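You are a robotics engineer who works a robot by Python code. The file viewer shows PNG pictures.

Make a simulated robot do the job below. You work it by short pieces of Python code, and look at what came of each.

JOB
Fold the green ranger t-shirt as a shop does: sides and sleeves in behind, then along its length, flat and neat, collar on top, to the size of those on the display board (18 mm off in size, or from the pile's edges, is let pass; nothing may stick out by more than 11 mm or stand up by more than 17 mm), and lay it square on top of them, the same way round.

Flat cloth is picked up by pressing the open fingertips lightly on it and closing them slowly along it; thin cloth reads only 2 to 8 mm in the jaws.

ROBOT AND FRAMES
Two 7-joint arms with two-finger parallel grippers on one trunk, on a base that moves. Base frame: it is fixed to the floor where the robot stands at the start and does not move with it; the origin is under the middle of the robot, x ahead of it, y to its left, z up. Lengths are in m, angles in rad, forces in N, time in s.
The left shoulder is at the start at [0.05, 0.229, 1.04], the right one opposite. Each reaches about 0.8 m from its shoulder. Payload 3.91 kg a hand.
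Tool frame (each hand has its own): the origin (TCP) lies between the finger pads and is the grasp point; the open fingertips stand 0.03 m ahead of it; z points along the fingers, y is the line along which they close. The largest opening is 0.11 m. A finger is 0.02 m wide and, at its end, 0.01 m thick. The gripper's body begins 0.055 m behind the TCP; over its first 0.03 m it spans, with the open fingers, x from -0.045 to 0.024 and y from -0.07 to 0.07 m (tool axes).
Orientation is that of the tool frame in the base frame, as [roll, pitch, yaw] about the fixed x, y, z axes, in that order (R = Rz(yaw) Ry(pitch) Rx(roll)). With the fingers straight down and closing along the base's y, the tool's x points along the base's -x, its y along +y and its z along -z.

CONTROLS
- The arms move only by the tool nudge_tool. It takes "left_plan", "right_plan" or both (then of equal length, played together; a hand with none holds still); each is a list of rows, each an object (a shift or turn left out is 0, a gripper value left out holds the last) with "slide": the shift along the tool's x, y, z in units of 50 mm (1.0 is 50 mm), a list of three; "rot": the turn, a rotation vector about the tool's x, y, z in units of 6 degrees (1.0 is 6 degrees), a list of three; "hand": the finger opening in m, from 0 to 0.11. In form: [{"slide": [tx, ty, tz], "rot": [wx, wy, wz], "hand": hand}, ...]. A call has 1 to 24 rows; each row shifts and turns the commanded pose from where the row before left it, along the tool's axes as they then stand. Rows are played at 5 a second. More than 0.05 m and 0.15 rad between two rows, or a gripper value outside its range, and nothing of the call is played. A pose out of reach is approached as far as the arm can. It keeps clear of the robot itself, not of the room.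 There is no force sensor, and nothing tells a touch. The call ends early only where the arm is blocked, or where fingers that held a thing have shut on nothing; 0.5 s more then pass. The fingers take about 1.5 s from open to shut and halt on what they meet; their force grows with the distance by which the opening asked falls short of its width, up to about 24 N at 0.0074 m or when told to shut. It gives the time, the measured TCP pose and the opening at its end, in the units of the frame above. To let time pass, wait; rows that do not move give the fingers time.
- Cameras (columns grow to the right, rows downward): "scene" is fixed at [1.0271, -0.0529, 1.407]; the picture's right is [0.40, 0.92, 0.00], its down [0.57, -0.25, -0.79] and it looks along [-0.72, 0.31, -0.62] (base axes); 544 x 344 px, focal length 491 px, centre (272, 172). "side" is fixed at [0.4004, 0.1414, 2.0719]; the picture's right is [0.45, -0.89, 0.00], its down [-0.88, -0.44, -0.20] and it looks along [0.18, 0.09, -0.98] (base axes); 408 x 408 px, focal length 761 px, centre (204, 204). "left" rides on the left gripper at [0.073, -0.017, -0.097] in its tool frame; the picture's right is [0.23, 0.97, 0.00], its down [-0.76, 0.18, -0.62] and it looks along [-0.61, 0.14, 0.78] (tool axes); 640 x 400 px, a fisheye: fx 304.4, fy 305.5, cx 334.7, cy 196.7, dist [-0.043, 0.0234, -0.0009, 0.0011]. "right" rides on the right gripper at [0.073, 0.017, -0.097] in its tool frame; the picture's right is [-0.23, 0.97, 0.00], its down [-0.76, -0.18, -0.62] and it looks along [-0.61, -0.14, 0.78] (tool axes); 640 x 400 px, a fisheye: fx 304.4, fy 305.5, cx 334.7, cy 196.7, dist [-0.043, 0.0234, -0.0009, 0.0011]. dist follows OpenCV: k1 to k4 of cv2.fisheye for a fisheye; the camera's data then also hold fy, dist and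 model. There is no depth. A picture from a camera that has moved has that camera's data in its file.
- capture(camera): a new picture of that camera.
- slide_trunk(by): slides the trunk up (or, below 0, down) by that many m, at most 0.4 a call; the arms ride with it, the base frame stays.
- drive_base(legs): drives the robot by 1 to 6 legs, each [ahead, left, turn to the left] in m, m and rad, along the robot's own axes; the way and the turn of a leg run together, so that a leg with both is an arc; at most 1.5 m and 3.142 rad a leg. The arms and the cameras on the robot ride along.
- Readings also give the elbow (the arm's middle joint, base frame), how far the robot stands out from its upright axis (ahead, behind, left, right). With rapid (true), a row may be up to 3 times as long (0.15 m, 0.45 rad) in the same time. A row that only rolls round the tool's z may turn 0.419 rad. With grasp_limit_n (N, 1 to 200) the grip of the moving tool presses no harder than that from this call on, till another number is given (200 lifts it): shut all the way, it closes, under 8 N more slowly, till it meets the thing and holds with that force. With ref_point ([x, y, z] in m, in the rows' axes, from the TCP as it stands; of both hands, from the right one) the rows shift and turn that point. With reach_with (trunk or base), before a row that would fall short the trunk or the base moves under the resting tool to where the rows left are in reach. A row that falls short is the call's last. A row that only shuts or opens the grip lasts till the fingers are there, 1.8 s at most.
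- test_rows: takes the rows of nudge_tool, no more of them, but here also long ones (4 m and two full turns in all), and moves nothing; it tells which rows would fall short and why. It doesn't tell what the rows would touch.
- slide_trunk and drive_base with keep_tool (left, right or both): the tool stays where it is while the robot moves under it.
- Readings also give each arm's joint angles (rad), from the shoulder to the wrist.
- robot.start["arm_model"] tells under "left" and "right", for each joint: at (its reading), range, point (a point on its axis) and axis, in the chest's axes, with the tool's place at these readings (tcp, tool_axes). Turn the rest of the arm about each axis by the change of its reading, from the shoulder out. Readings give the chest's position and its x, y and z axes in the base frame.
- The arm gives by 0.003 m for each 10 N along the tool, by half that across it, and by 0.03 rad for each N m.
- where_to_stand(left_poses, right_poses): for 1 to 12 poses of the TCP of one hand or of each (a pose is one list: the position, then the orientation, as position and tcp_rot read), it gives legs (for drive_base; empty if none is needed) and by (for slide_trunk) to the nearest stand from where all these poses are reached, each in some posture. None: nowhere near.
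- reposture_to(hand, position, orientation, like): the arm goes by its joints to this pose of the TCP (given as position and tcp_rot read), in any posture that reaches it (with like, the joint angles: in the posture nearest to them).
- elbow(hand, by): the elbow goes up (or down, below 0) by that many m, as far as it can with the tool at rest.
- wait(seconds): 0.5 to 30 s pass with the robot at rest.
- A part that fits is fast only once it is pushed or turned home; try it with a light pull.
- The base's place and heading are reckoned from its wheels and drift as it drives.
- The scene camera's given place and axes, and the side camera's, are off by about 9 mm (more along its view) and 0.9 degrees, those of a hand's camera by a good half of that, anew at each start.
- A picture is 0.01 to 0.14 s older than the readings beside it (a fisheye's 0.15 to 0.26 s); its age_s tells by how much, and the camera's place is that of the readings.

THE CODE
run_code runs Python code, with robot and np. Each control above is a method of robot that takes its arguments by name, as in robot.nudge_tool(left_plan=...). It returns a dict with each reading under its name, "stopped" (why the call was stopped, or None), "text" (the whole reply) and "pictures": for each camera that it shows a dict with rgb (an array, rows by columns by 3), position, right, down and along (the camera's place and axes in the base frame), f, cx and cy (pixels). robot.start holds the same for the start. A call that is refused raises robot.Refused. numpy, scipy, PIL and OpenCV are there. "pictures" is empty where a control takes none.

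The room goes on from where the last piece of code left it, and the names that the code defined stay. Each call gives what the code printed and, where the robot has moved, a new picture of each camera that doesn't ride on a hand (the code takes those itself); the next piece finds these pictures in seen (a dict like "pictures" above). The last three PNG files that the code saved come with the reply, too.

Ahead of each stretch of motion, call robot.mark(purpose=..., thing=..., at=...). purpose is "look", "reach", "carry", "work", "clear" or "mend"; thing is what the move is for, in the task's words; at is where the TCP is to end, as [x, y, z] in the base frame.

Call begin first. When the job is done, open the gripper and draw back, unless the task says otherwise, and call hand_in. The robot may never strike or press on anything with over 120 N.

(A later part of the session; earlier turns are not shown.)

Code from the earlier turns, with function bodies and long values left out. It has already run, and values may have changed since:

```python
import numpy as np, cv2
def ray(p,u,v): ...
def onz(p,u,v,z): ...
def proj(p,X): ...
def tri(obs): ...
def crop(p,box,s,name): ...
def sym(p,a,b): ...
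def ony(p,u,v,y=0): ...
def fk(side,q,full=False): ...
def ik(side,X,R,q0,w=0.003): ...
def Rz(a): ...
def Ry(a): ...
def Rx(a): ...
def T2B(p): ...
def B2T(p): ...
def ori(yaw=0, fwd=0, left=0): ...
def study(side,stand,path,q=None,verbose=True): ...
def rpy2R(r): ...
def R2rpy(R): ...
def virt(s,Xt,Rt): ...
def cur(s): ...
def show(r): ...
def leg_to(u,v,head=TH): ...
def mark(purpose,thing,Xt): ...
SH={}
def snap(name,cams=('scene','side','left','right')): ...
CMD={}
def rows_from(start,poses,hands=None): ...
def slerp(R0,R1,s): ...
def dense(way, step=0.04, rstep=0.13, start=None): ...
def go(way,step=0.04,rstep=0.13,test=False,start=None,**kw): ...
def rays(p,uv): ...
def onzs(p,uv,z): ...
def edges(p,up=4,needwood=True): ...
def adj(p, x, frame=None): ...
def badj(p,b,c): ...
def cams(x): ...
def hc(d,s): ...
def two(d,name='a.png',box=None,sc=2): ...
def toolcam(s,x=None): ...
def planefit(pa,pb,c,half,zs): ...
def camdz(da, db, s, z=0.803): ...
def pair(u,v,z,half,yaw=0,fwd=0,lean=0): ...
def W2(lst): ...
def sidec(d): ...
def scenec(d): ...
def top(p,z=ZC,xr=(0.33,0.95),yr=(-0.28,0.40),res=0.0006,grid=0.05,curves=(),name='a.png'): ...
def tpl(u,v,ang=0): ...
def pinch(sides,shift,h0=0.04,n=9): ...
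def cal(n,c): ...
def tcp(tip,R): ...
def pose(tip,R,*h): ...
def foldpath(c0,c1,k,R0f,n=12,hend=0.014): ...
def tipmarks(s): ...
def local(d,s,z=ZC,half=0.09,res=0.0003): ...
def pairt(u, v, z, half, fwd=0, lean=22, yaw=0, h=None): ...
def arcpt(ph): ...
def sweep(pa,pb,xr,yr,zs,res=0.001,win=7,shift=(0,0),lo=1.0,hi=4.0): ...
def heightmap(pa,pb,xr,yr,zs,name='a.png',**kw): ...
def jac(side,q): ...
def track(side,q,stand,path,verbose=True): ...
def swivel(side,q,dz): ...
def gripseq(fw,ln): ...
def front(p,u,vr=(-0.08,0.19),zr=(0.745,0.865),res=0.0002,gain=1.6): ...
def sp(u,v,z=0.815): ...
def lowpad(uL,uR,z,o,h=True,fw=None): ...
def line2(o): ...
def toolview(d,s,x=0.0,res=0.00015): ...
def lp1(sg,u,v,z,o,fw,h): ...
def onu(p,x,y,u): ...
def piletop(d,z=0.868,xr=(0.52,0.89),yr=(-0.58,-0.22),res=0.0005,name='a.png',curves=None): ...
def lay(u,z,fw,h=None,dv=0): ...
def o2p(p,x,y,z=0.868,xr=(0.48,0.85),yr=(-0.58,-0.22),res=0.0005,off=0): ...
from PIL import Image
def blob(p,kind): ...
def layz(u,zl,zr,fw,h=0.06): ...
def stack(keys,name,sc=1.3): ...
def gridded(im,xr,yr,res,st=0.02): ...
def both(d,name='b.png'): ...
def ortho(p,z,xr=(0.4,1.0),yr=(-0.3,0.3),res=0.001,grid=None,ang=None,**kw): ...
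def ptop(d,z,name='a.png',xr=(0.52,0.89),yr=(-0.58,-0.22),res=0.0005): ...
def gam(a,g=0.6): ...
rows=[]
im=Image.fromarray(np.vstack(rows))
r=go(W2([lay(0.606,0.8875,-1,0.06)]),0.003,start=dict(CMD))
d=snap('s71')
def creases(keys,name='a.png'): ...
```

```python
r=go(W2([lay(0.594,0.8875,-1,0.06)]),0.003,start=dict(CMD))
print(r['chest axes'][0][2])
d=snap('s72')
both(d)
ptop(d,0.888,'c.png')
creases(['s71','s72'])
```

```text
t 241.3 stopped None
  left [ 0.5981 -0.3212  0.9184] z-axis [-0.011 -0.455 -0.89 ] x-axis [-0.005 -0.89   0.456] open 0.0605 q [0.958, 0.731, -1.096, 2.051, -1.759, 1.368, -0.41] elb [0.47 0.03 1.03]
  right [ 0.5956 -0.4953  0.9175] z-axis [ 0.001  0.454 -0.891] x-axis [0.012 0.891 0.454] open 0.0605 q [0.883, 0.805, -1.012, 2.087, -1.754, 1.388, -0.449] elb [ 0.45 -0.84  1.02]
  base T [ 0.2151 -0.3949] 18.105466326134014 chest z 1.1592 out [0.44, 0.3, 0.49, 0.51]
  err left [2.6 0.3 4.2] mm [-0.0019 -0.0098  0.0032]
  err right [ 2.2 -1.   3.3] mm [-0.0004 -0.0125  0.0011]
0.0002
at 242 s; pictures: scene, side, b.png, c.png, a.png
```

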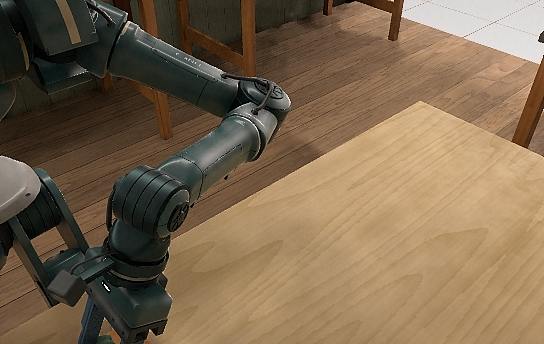

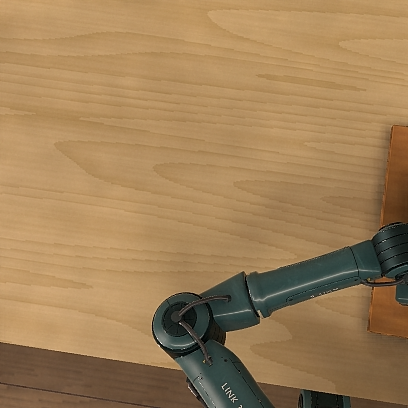

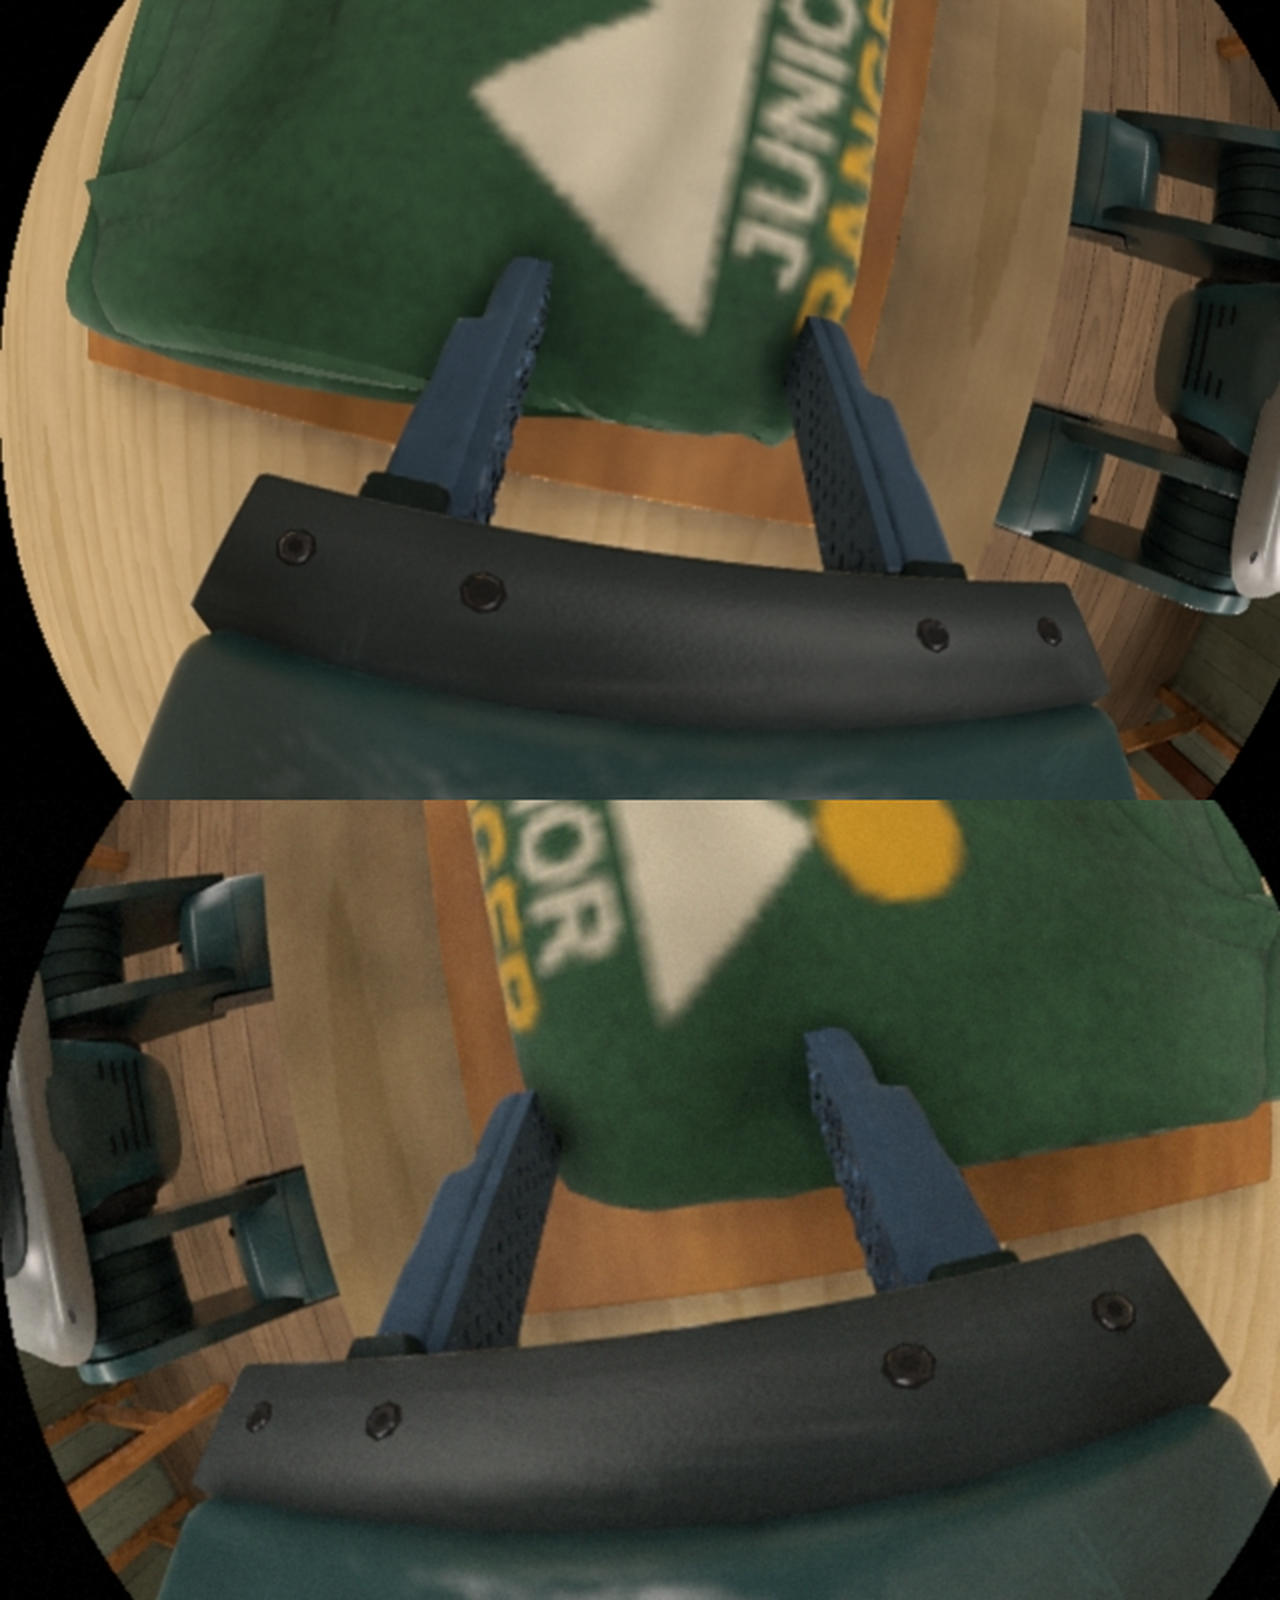

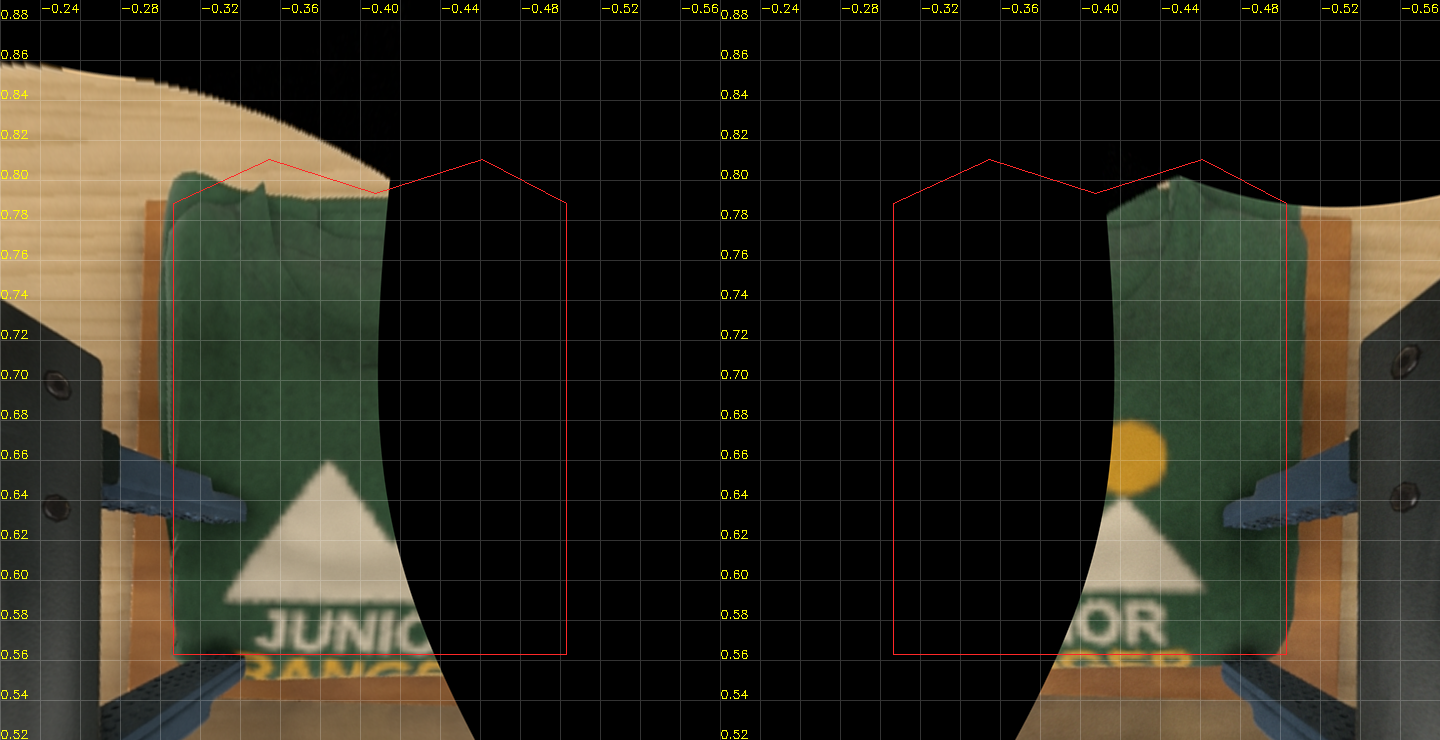

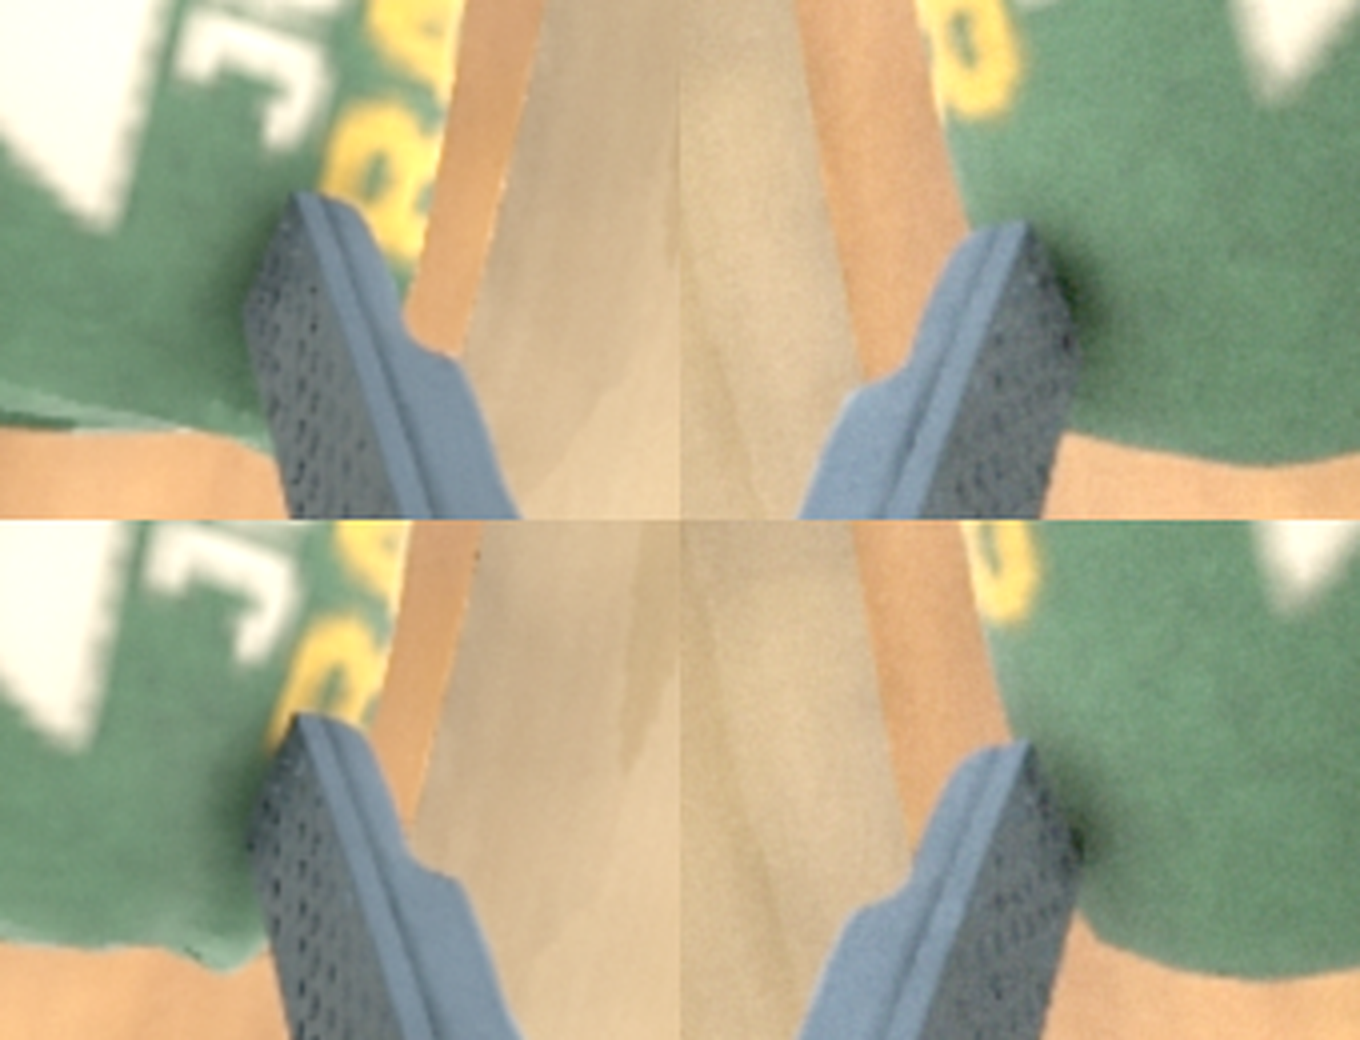

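```python
mark('mend','green ranger t-shirt (draw the top half over the hem)',[0.73,-0.409,0.99])
r=go(W2([lay(0.594,0.896,-1,0.06),lay(0.591,0.93,-1,0.06),lay(0.64,0.96,0,0.06),lay(0.73,0.97,0,0.06)]),[0.005,0.015,0.03,0.035],start=dict(CMD))
d=snap('s73')
both(d)
ptop(d,0.897,'c.png')
pl,pr=hc(d,'left'),hc(d,'right')
res=heightmap(pl,pr,(0.54,0.82),(-0.53,-0.29),np.arange(0.86,0.94,0.001),win=6,lo=1.2,hi=5,name='a.png')
```

```text
t 244.1 stopped None
  left [ 0.7312 -0.3235  0.9976] z-axis [-0.008 -0.451 -0.892] x-axis [-0.014 -0.892  0.451] open 0.0601 q [1.234, 0.497, -1.035, 1.497, -1.606, 1.541, -0.677] elb [ 0.53 -0.03  1.08]
  right [ 0.7292 -0.4962  0.9982] z-axis [ 0.001  0.453 -0.892] x-axis [0.006 0.892 0.453] open 0.0598 q [1.187, 0.562, -0.967, 1.538, -1.614, 1.578, -0.693] elb [ 0.52 -0.77  1.07]
  base T [ 0.215  -0.3948] 18.105466326134014 chest z 1.1592 out [0.58, 0.3, 0.44, 0.46]
  err left [ 0.1 -0.3  0.9] mm [ 0.0032  0.0005 -0.0042]
  err right [ 0.3 -0.2  1.5] mm [-0.0012  0.0014  0.0062]
du (np.float32(0.542381), np.float64(-0.003000000000000001))
at 244 s; pictures: scene, side, b.png, c.png, a.png
```

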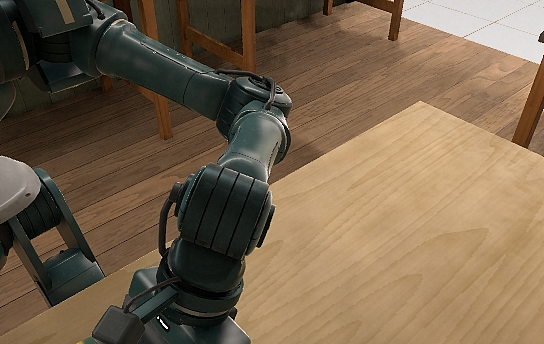

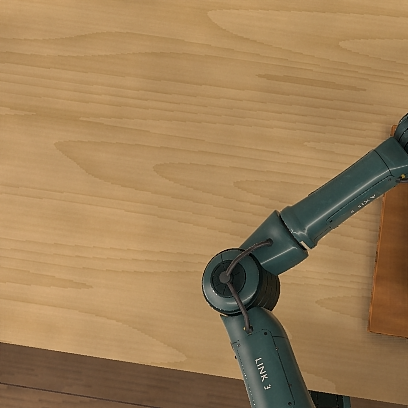

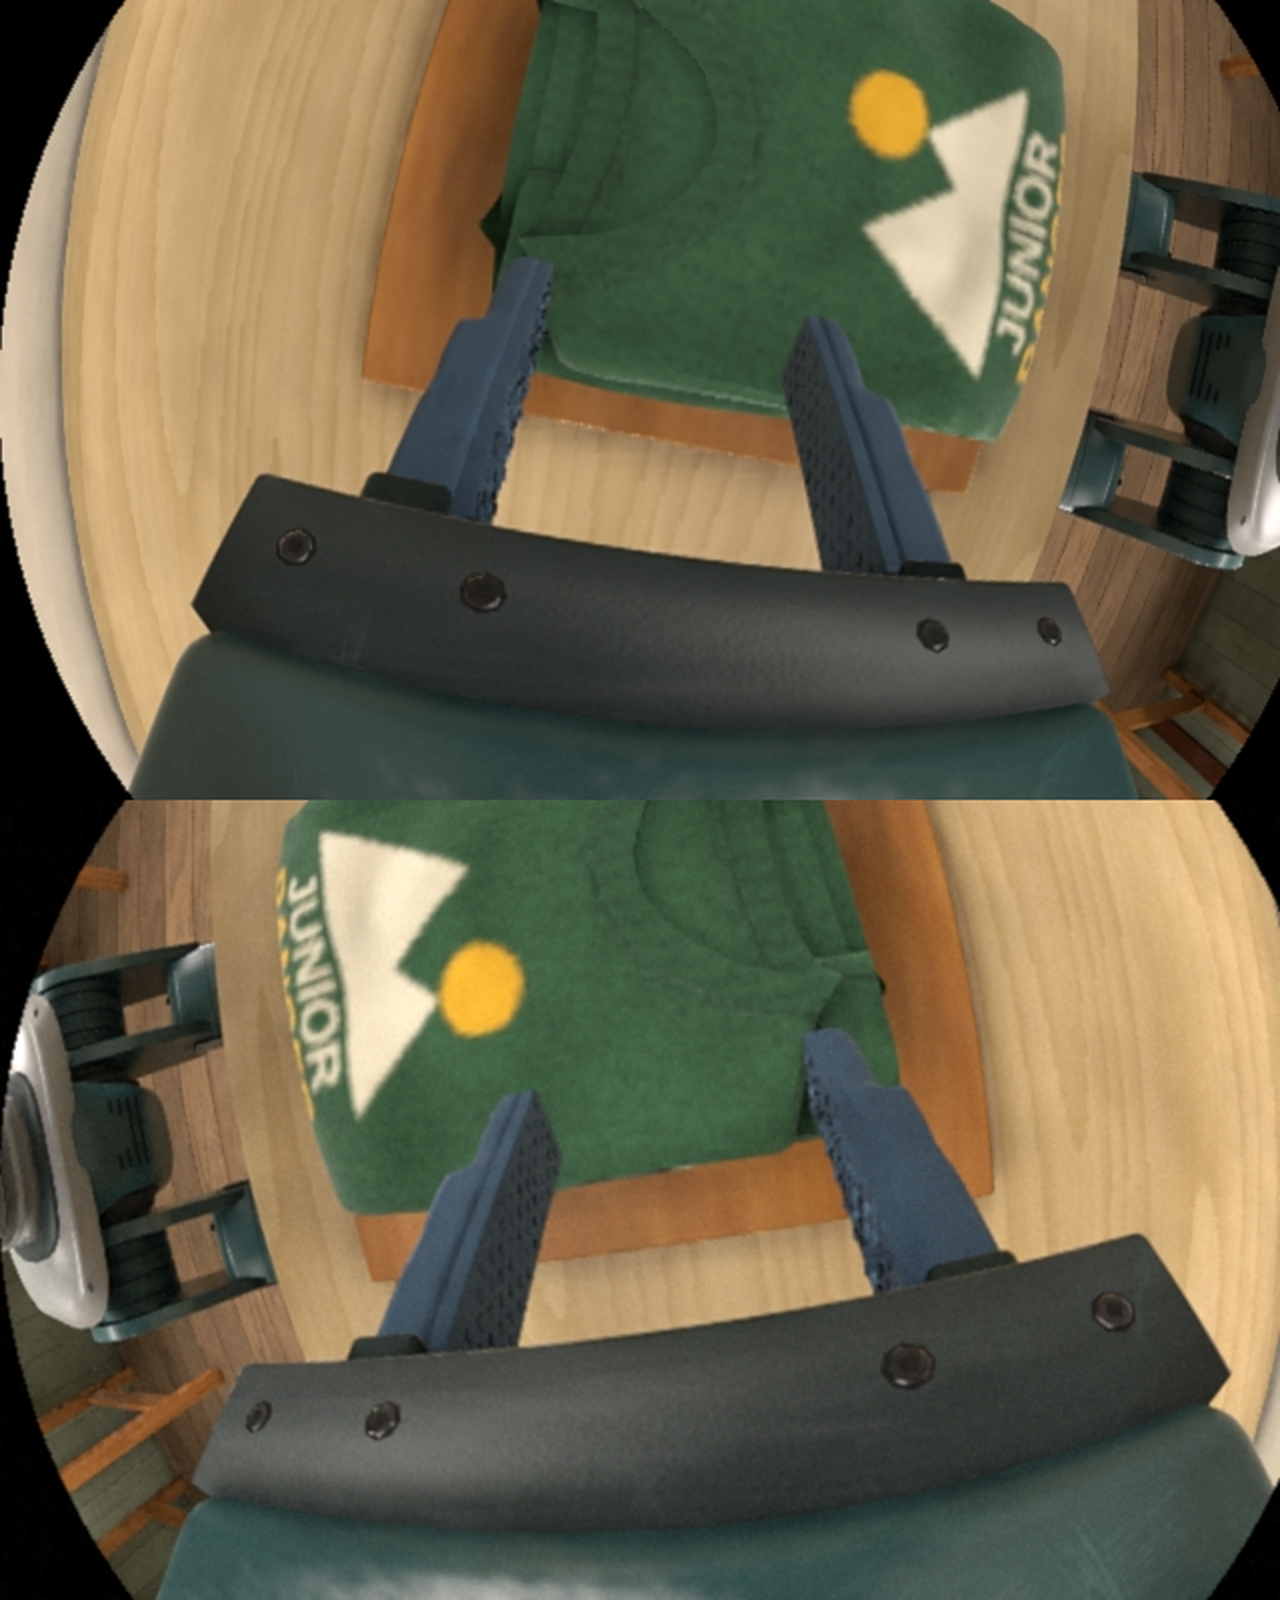

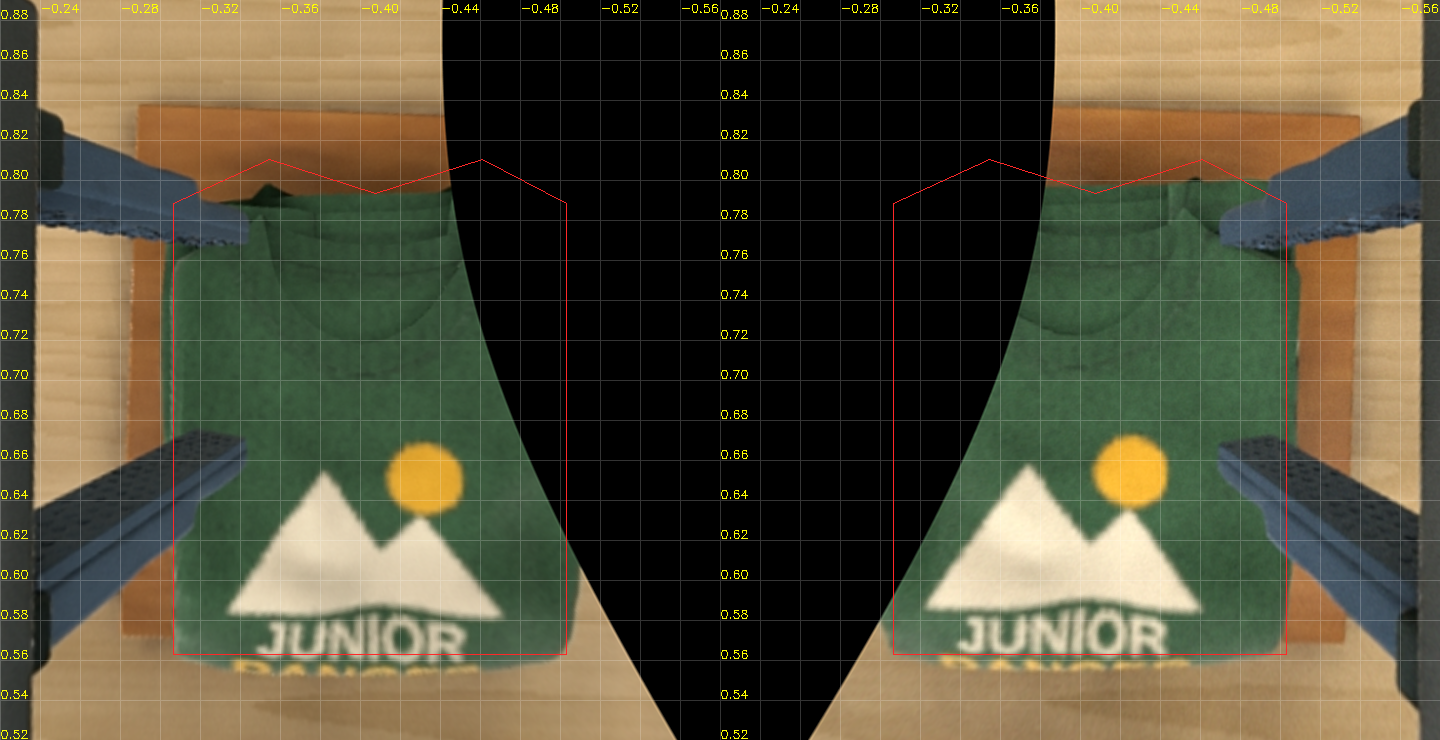

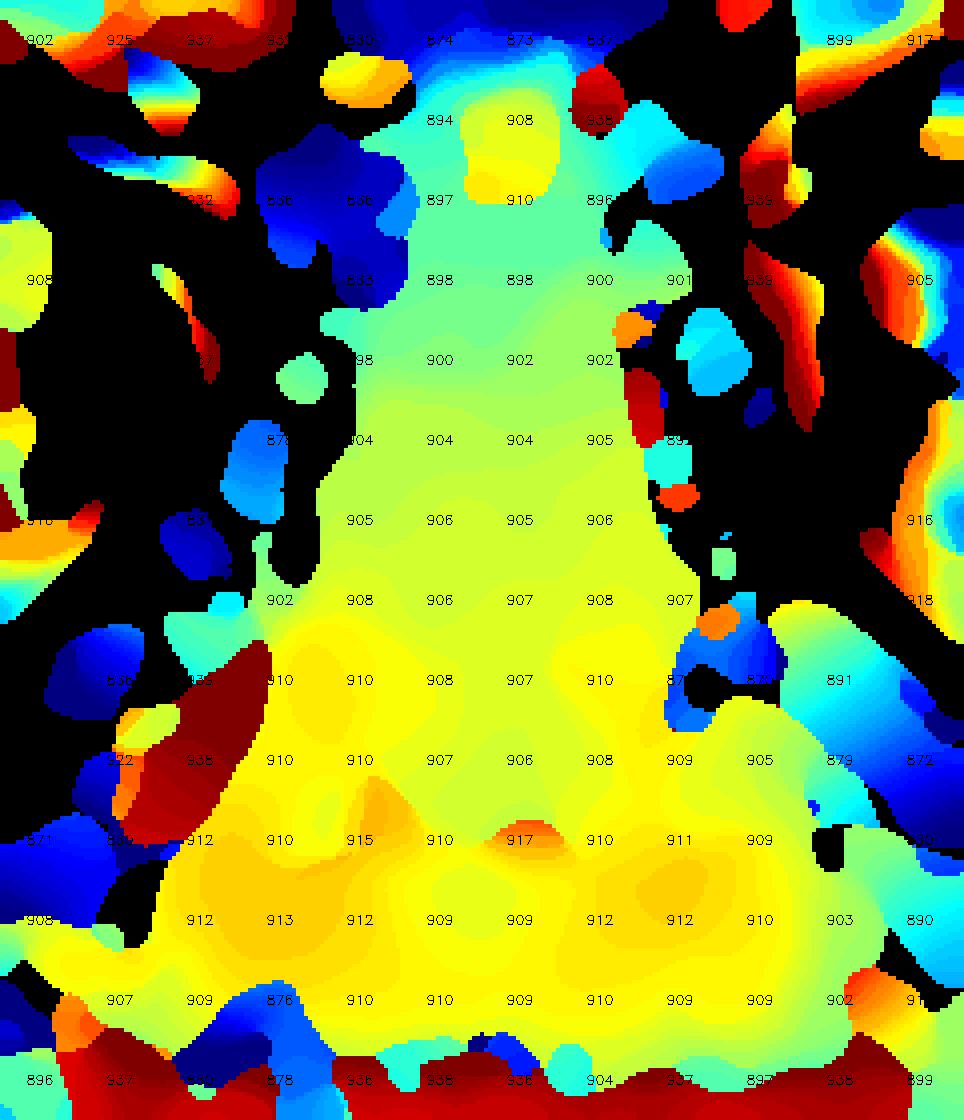

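```python
mark('mend','green ranger t-shirt (draw the top half over the hem)',[0.742,-0.409,0.921])
r=go(W2([lay(0.692,0.925,0,0.06),lay(0.690,0.894,0,0.06),lay(0.728,0.894,0,0.06)]),[0.025,0.008,0.004])
print(r['chest axes'][0][2])
d=snap('s74')
both(d)
ptop(d,0.893)
```

```text
t 247.9 stopped None
  left [ 0.7293 -0.3223  0.9216] z-axis [-0.004 -0.454 -0.891] x-axis [-0.005 -0.891  0.454] open 0.0601 q [1.107, 0.511, -1.087, 1.485, -1.681, 1.41, -0.74] elb [ 0.52 -0.03  1.04]
  right [ 0.7261 -0.4958  0.9203] z-axis [ 0.006  0.454 -0.891] x-axis [0.016 0.891 0.454] open 0.0598 q [1.054, 0.576, -1.019, 1.529, -1.693, 1.44, -0.756] elb [ 0.5  -0.78  1.03]
  base T [ 0.2151 -0.3949] 18.105466326134014 chest z 1.1592 out [0.57, 0.3, 0.44, 0.46]
  err left [0.2 0.9 0.9] mm [0.0003 0.0014 0.0064]
  err right [-0.9  0.2 -0.4] mm [-0.0002  0.0014 -0.0048]
0.0004
at 248 s; pictures: scene, side, b.png, a.png
```

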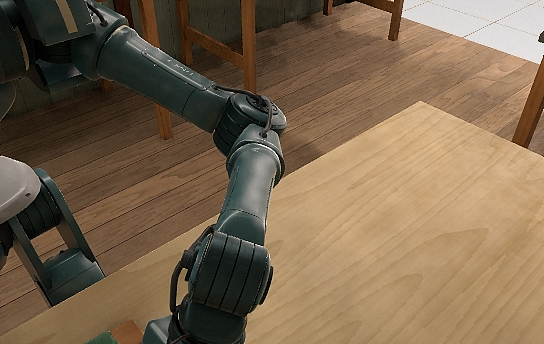

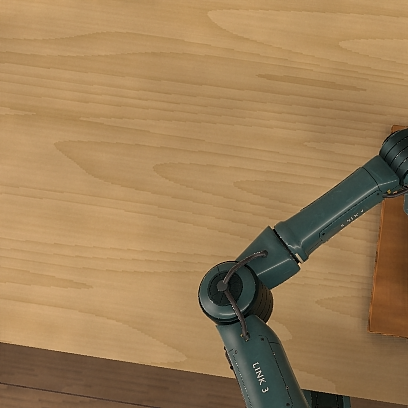

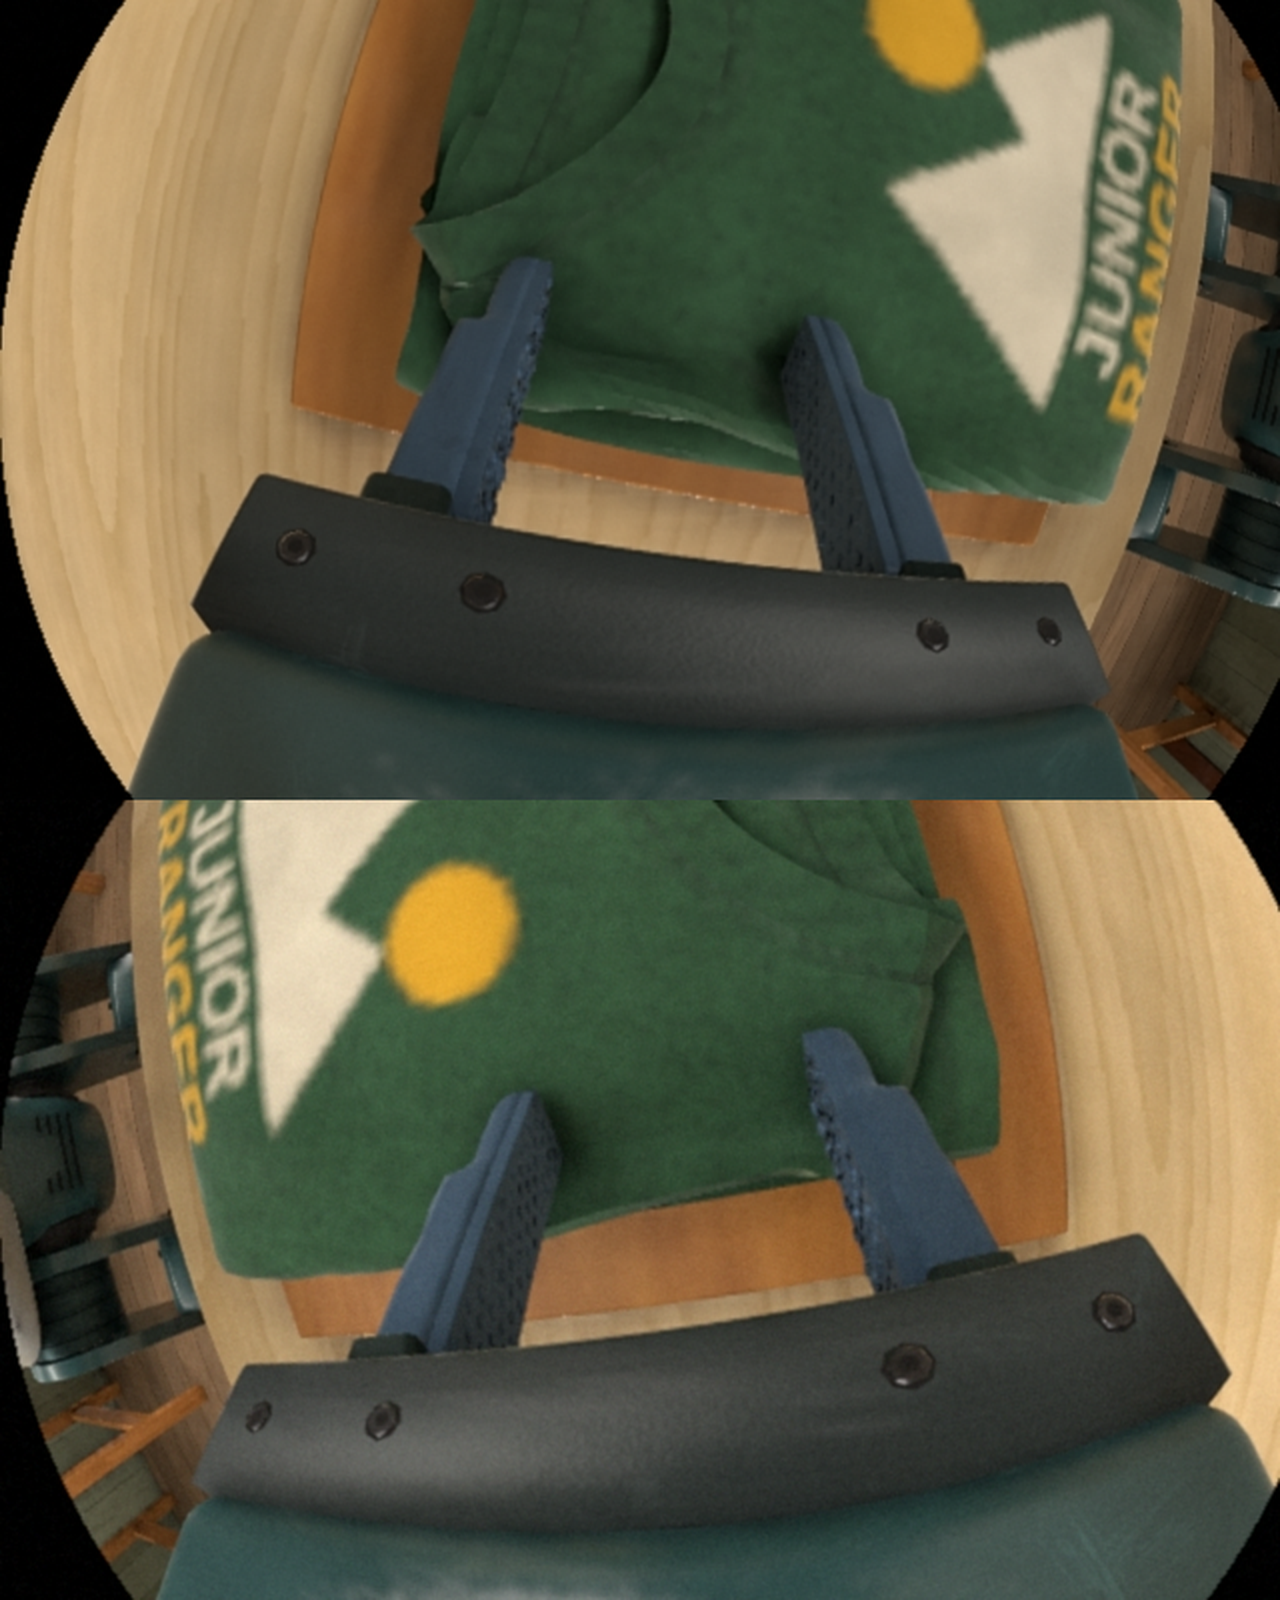

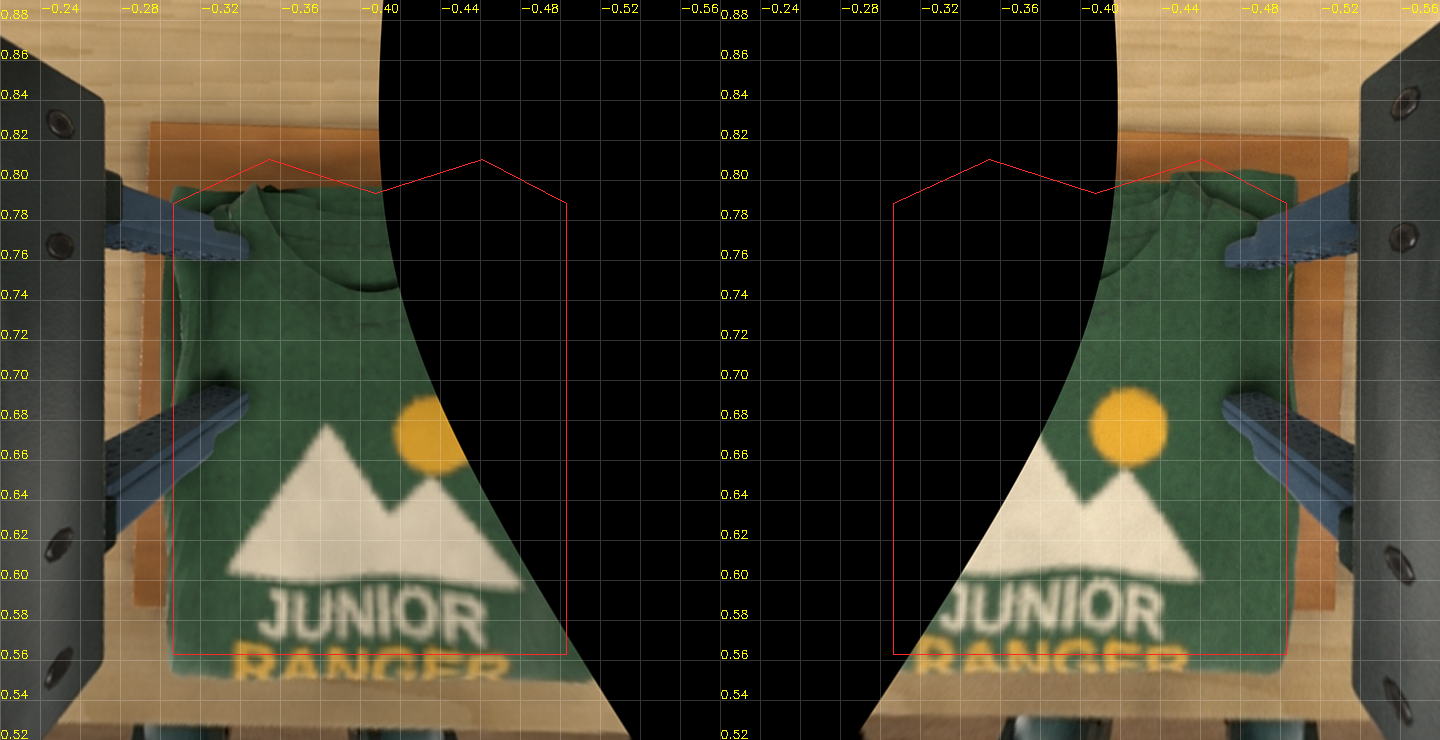

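```python
r=go(W2([lay(0.728,0.8915,-1.5,0.06),lay(0.743,0.8915,-1.5,0.06)]),0.003,start=dict(CMD))
print(r['chest axes'][0][2])
d=snap('s75')
both(d)
ptop(d,0.893)
def farend(keys,name='c.png'):
    rows=[np.hstack([gam(SH[k]['left']['rgb'][20:240,150:350]),gam(SH[k]['right']['rgb'][0:220,340:540])]) for k in keys]
    im=Image.fromarray(np.vstack(rows)); im.resize((im.width*3,im.height*3),Image.LANCZOS).save(name)
farend(['s74','s75'])
```

```text
t 249.8 stopped None
  left [ 0.7442 -0.3228  0.9198] z-axis [-0.027 -0.455 -0.89 ] x-axis [ 0.004 -0.89   0.456] open 0.0598 q [1.127, 0.468, -1.087, 1.379, -1.658, 1.428, -0.792] elb [ 0.53 -0.04  1.05]
  right [ 0.742  -0.4968  0.9191] z-axis [-0.016  0.452 -0.892] x-axis [0.026 0.892 0.452] open 0.0598 q [1.08, 0.532, -1.021, 1.422, -1.674, 1.461, -0.806] elb [ 0.51 -0.77  1.04]
  base T [ 0.2151 -0.3949] 18.105466326134014 chest z 1.1591 out [0.59, 0.3, 0.43, 0.45]
  err left [-0.5  0.6  1.6] mm [-0.0019  0.0002  0.0037]
  err right [-0.7 -0.6  0.9] mm [-0.0021  0.0002 -0.0041]
0.001
at 251 s; pictures: scene, side, b.png, a.png, c.png
```

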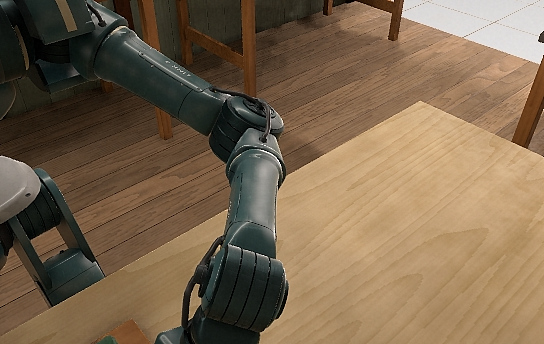

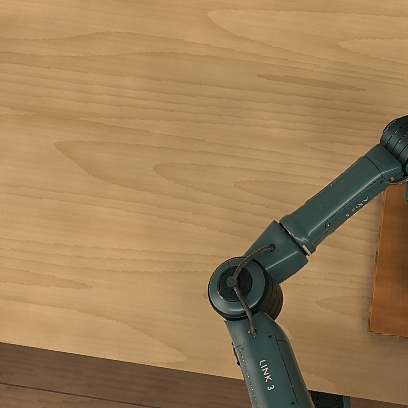

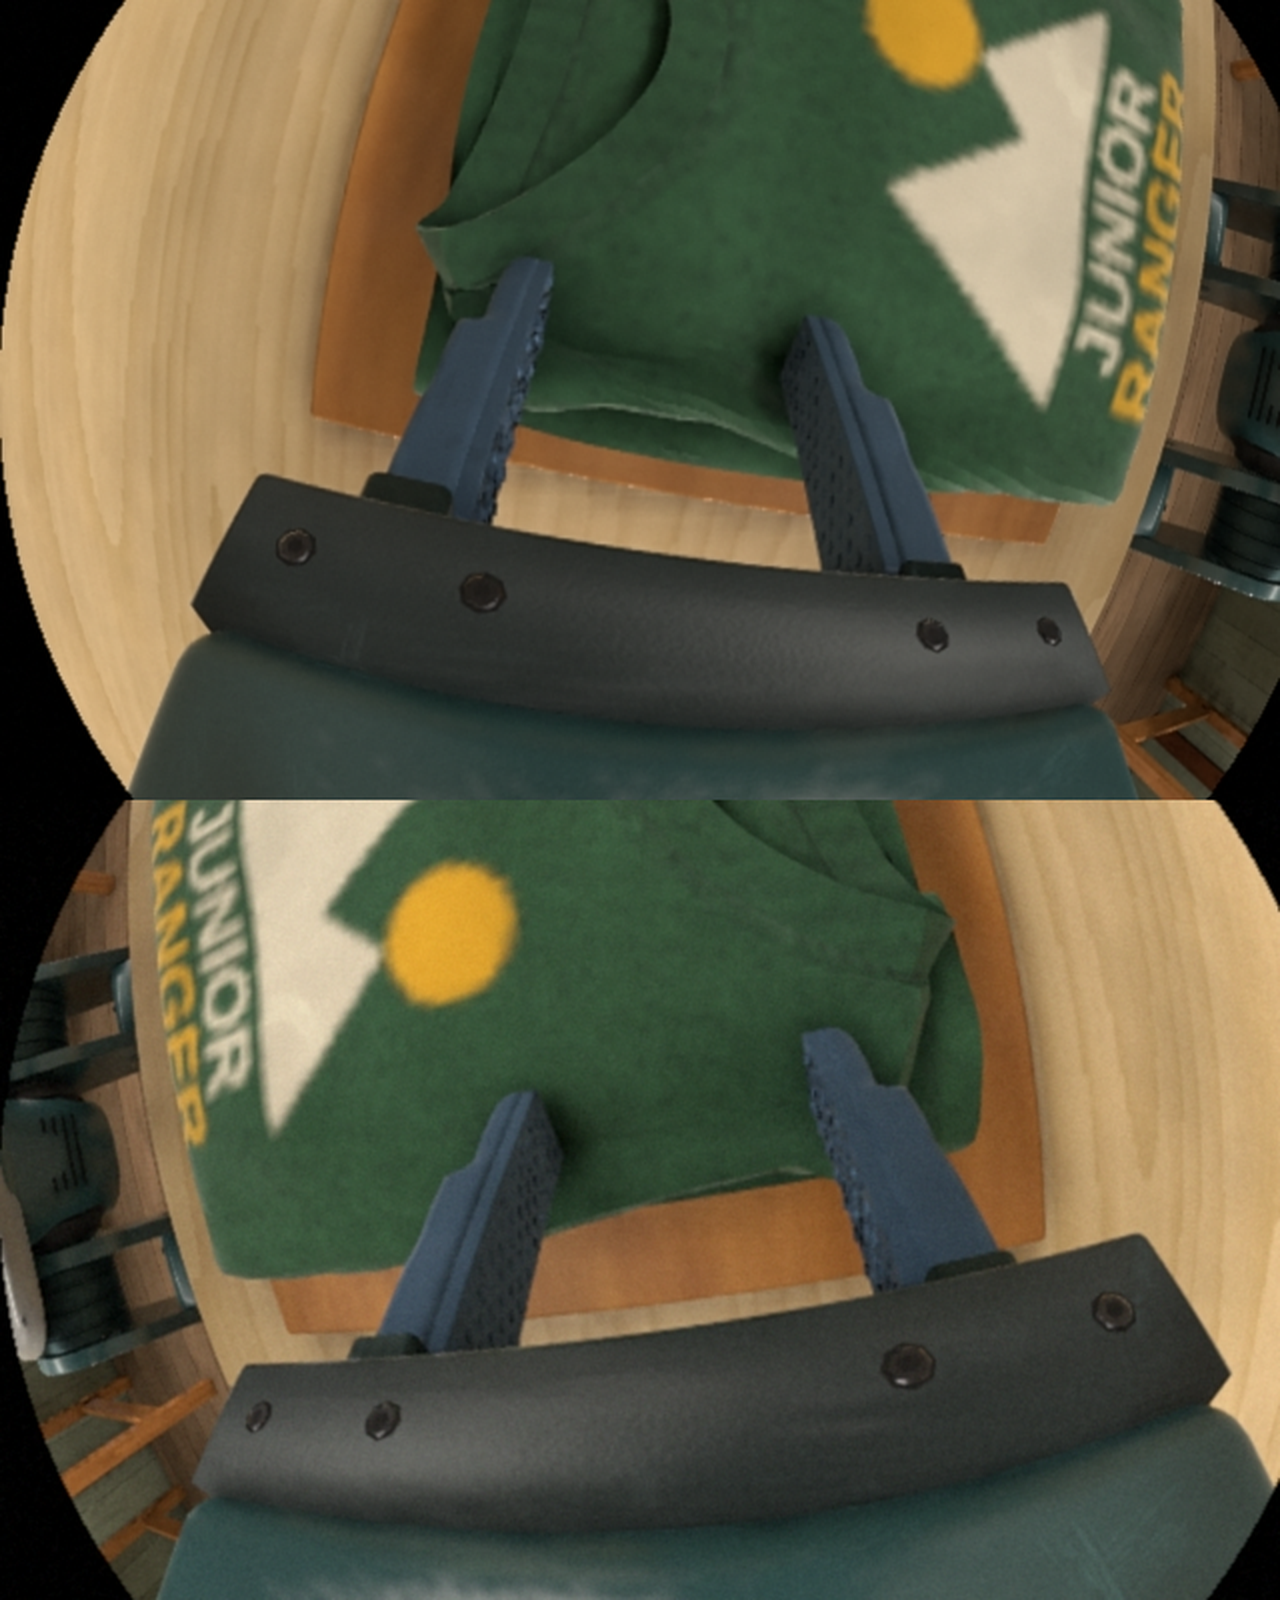

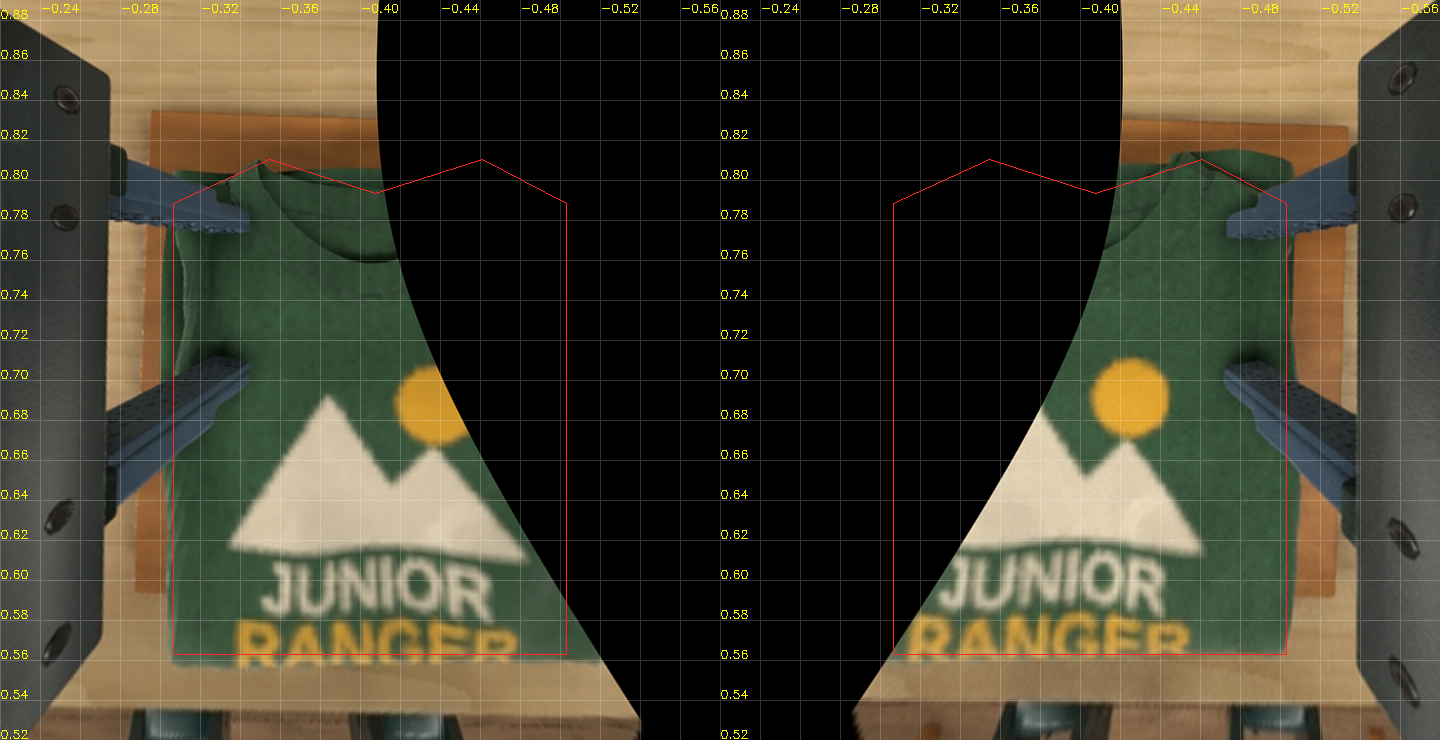

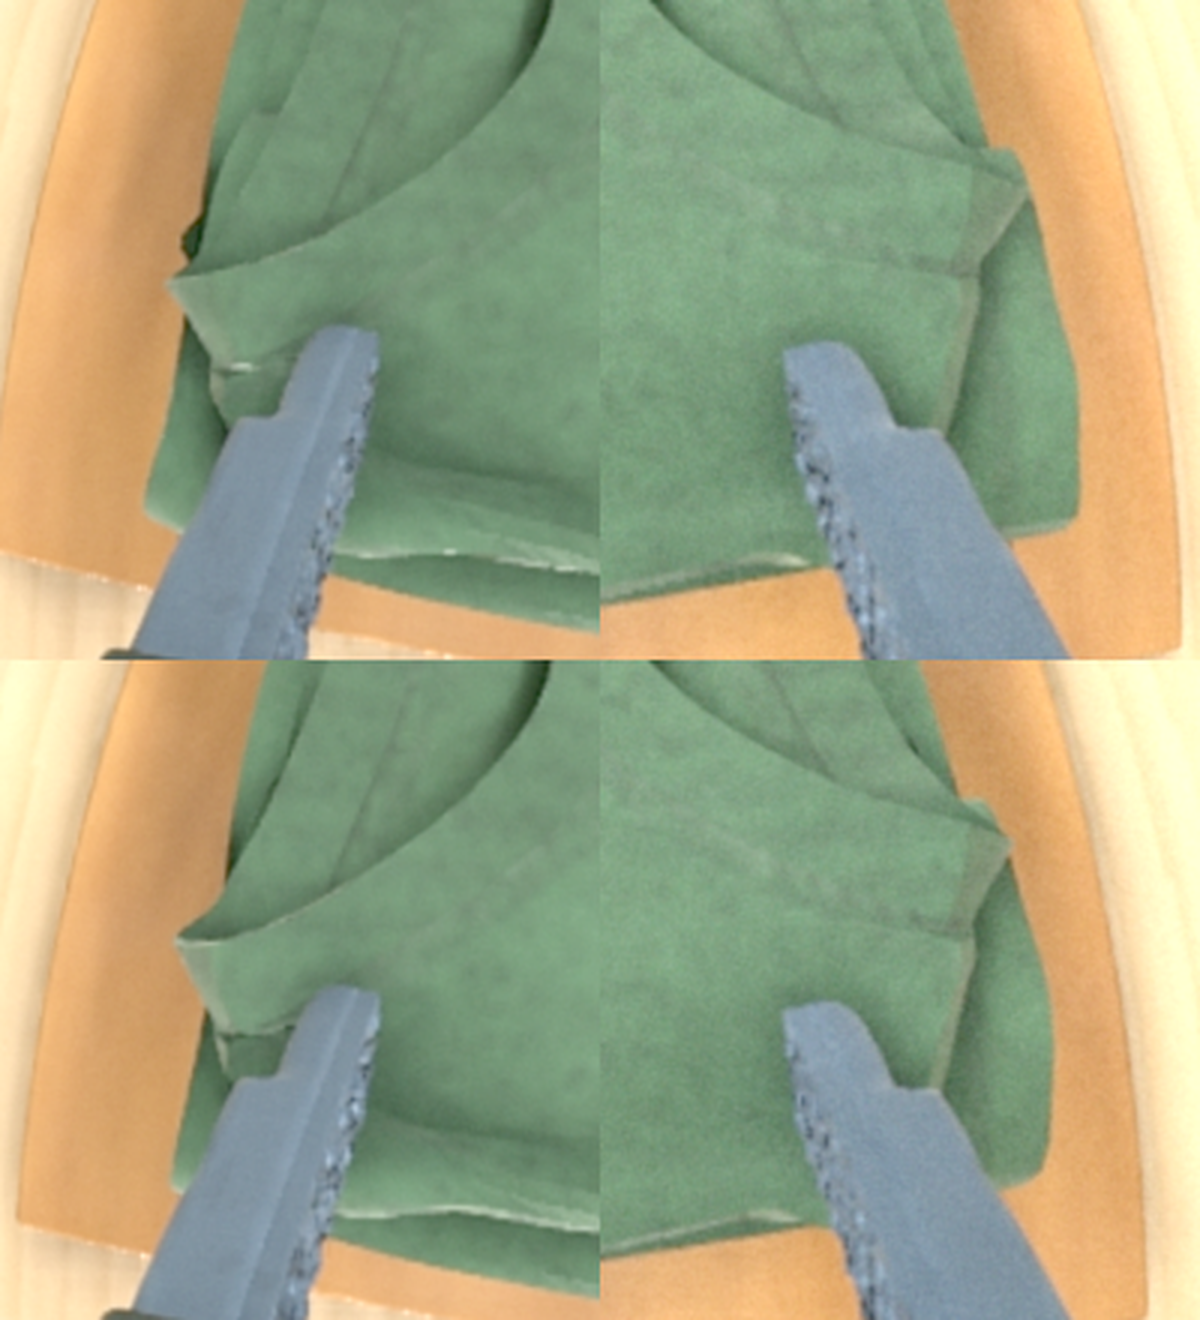

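```python
mark('mend','green ranger t-shirt (slide it square onto the pile)',[0.625,-0.405,0.96])
r=go(W2([lay(0.741,0.898,-1,0.06),lay(0.739,0.93,0,0.06),lay(0.715,0.965,0,0.06)]),[0.004,0.016,0.025],start=dict(CMD))
d=snap('s76')
both(d)
ptop(d,0.897)
farend(['s76'])
```

```text
t 252.8 stopped None
  left [ 0.7164 -0.3218  0.9918] z-axis [-0.002 -0.451 -0.892] x-axis [-0.006 -0.892  0.451] open 0.0601 q [1.211, 0.536, -1.042, 1.58, -1.611, 1.518, -0.63] elb [ 0.53 -0.02  1.07]
  right [ 0.714  -0.4966  0.9912] z-axis [ 0.007  0.453 -0.892] x-axis [0.014 0.891 0.453] open 0.0598 q [1.159, 0.6, -0.972, 1.62, -1.618, 1.553, -0.648] elb [ 0.51 -0.78  1.06]
  base T [ 0.2151 -0.3949] 18.105466326134014 chest z 1.1591 out [0.56, 0.3, 0.44, 0.46]
  err left [0.3 1.2 0.1] mm [ 0.0032 -0.0015  0.0058]
  err right [ 0.1 -0.8 -0.5] mm [-0.0012  0.0005 -0.0032]
at 253 s; pictures: scene, side, b.png, a.png, c.png
```

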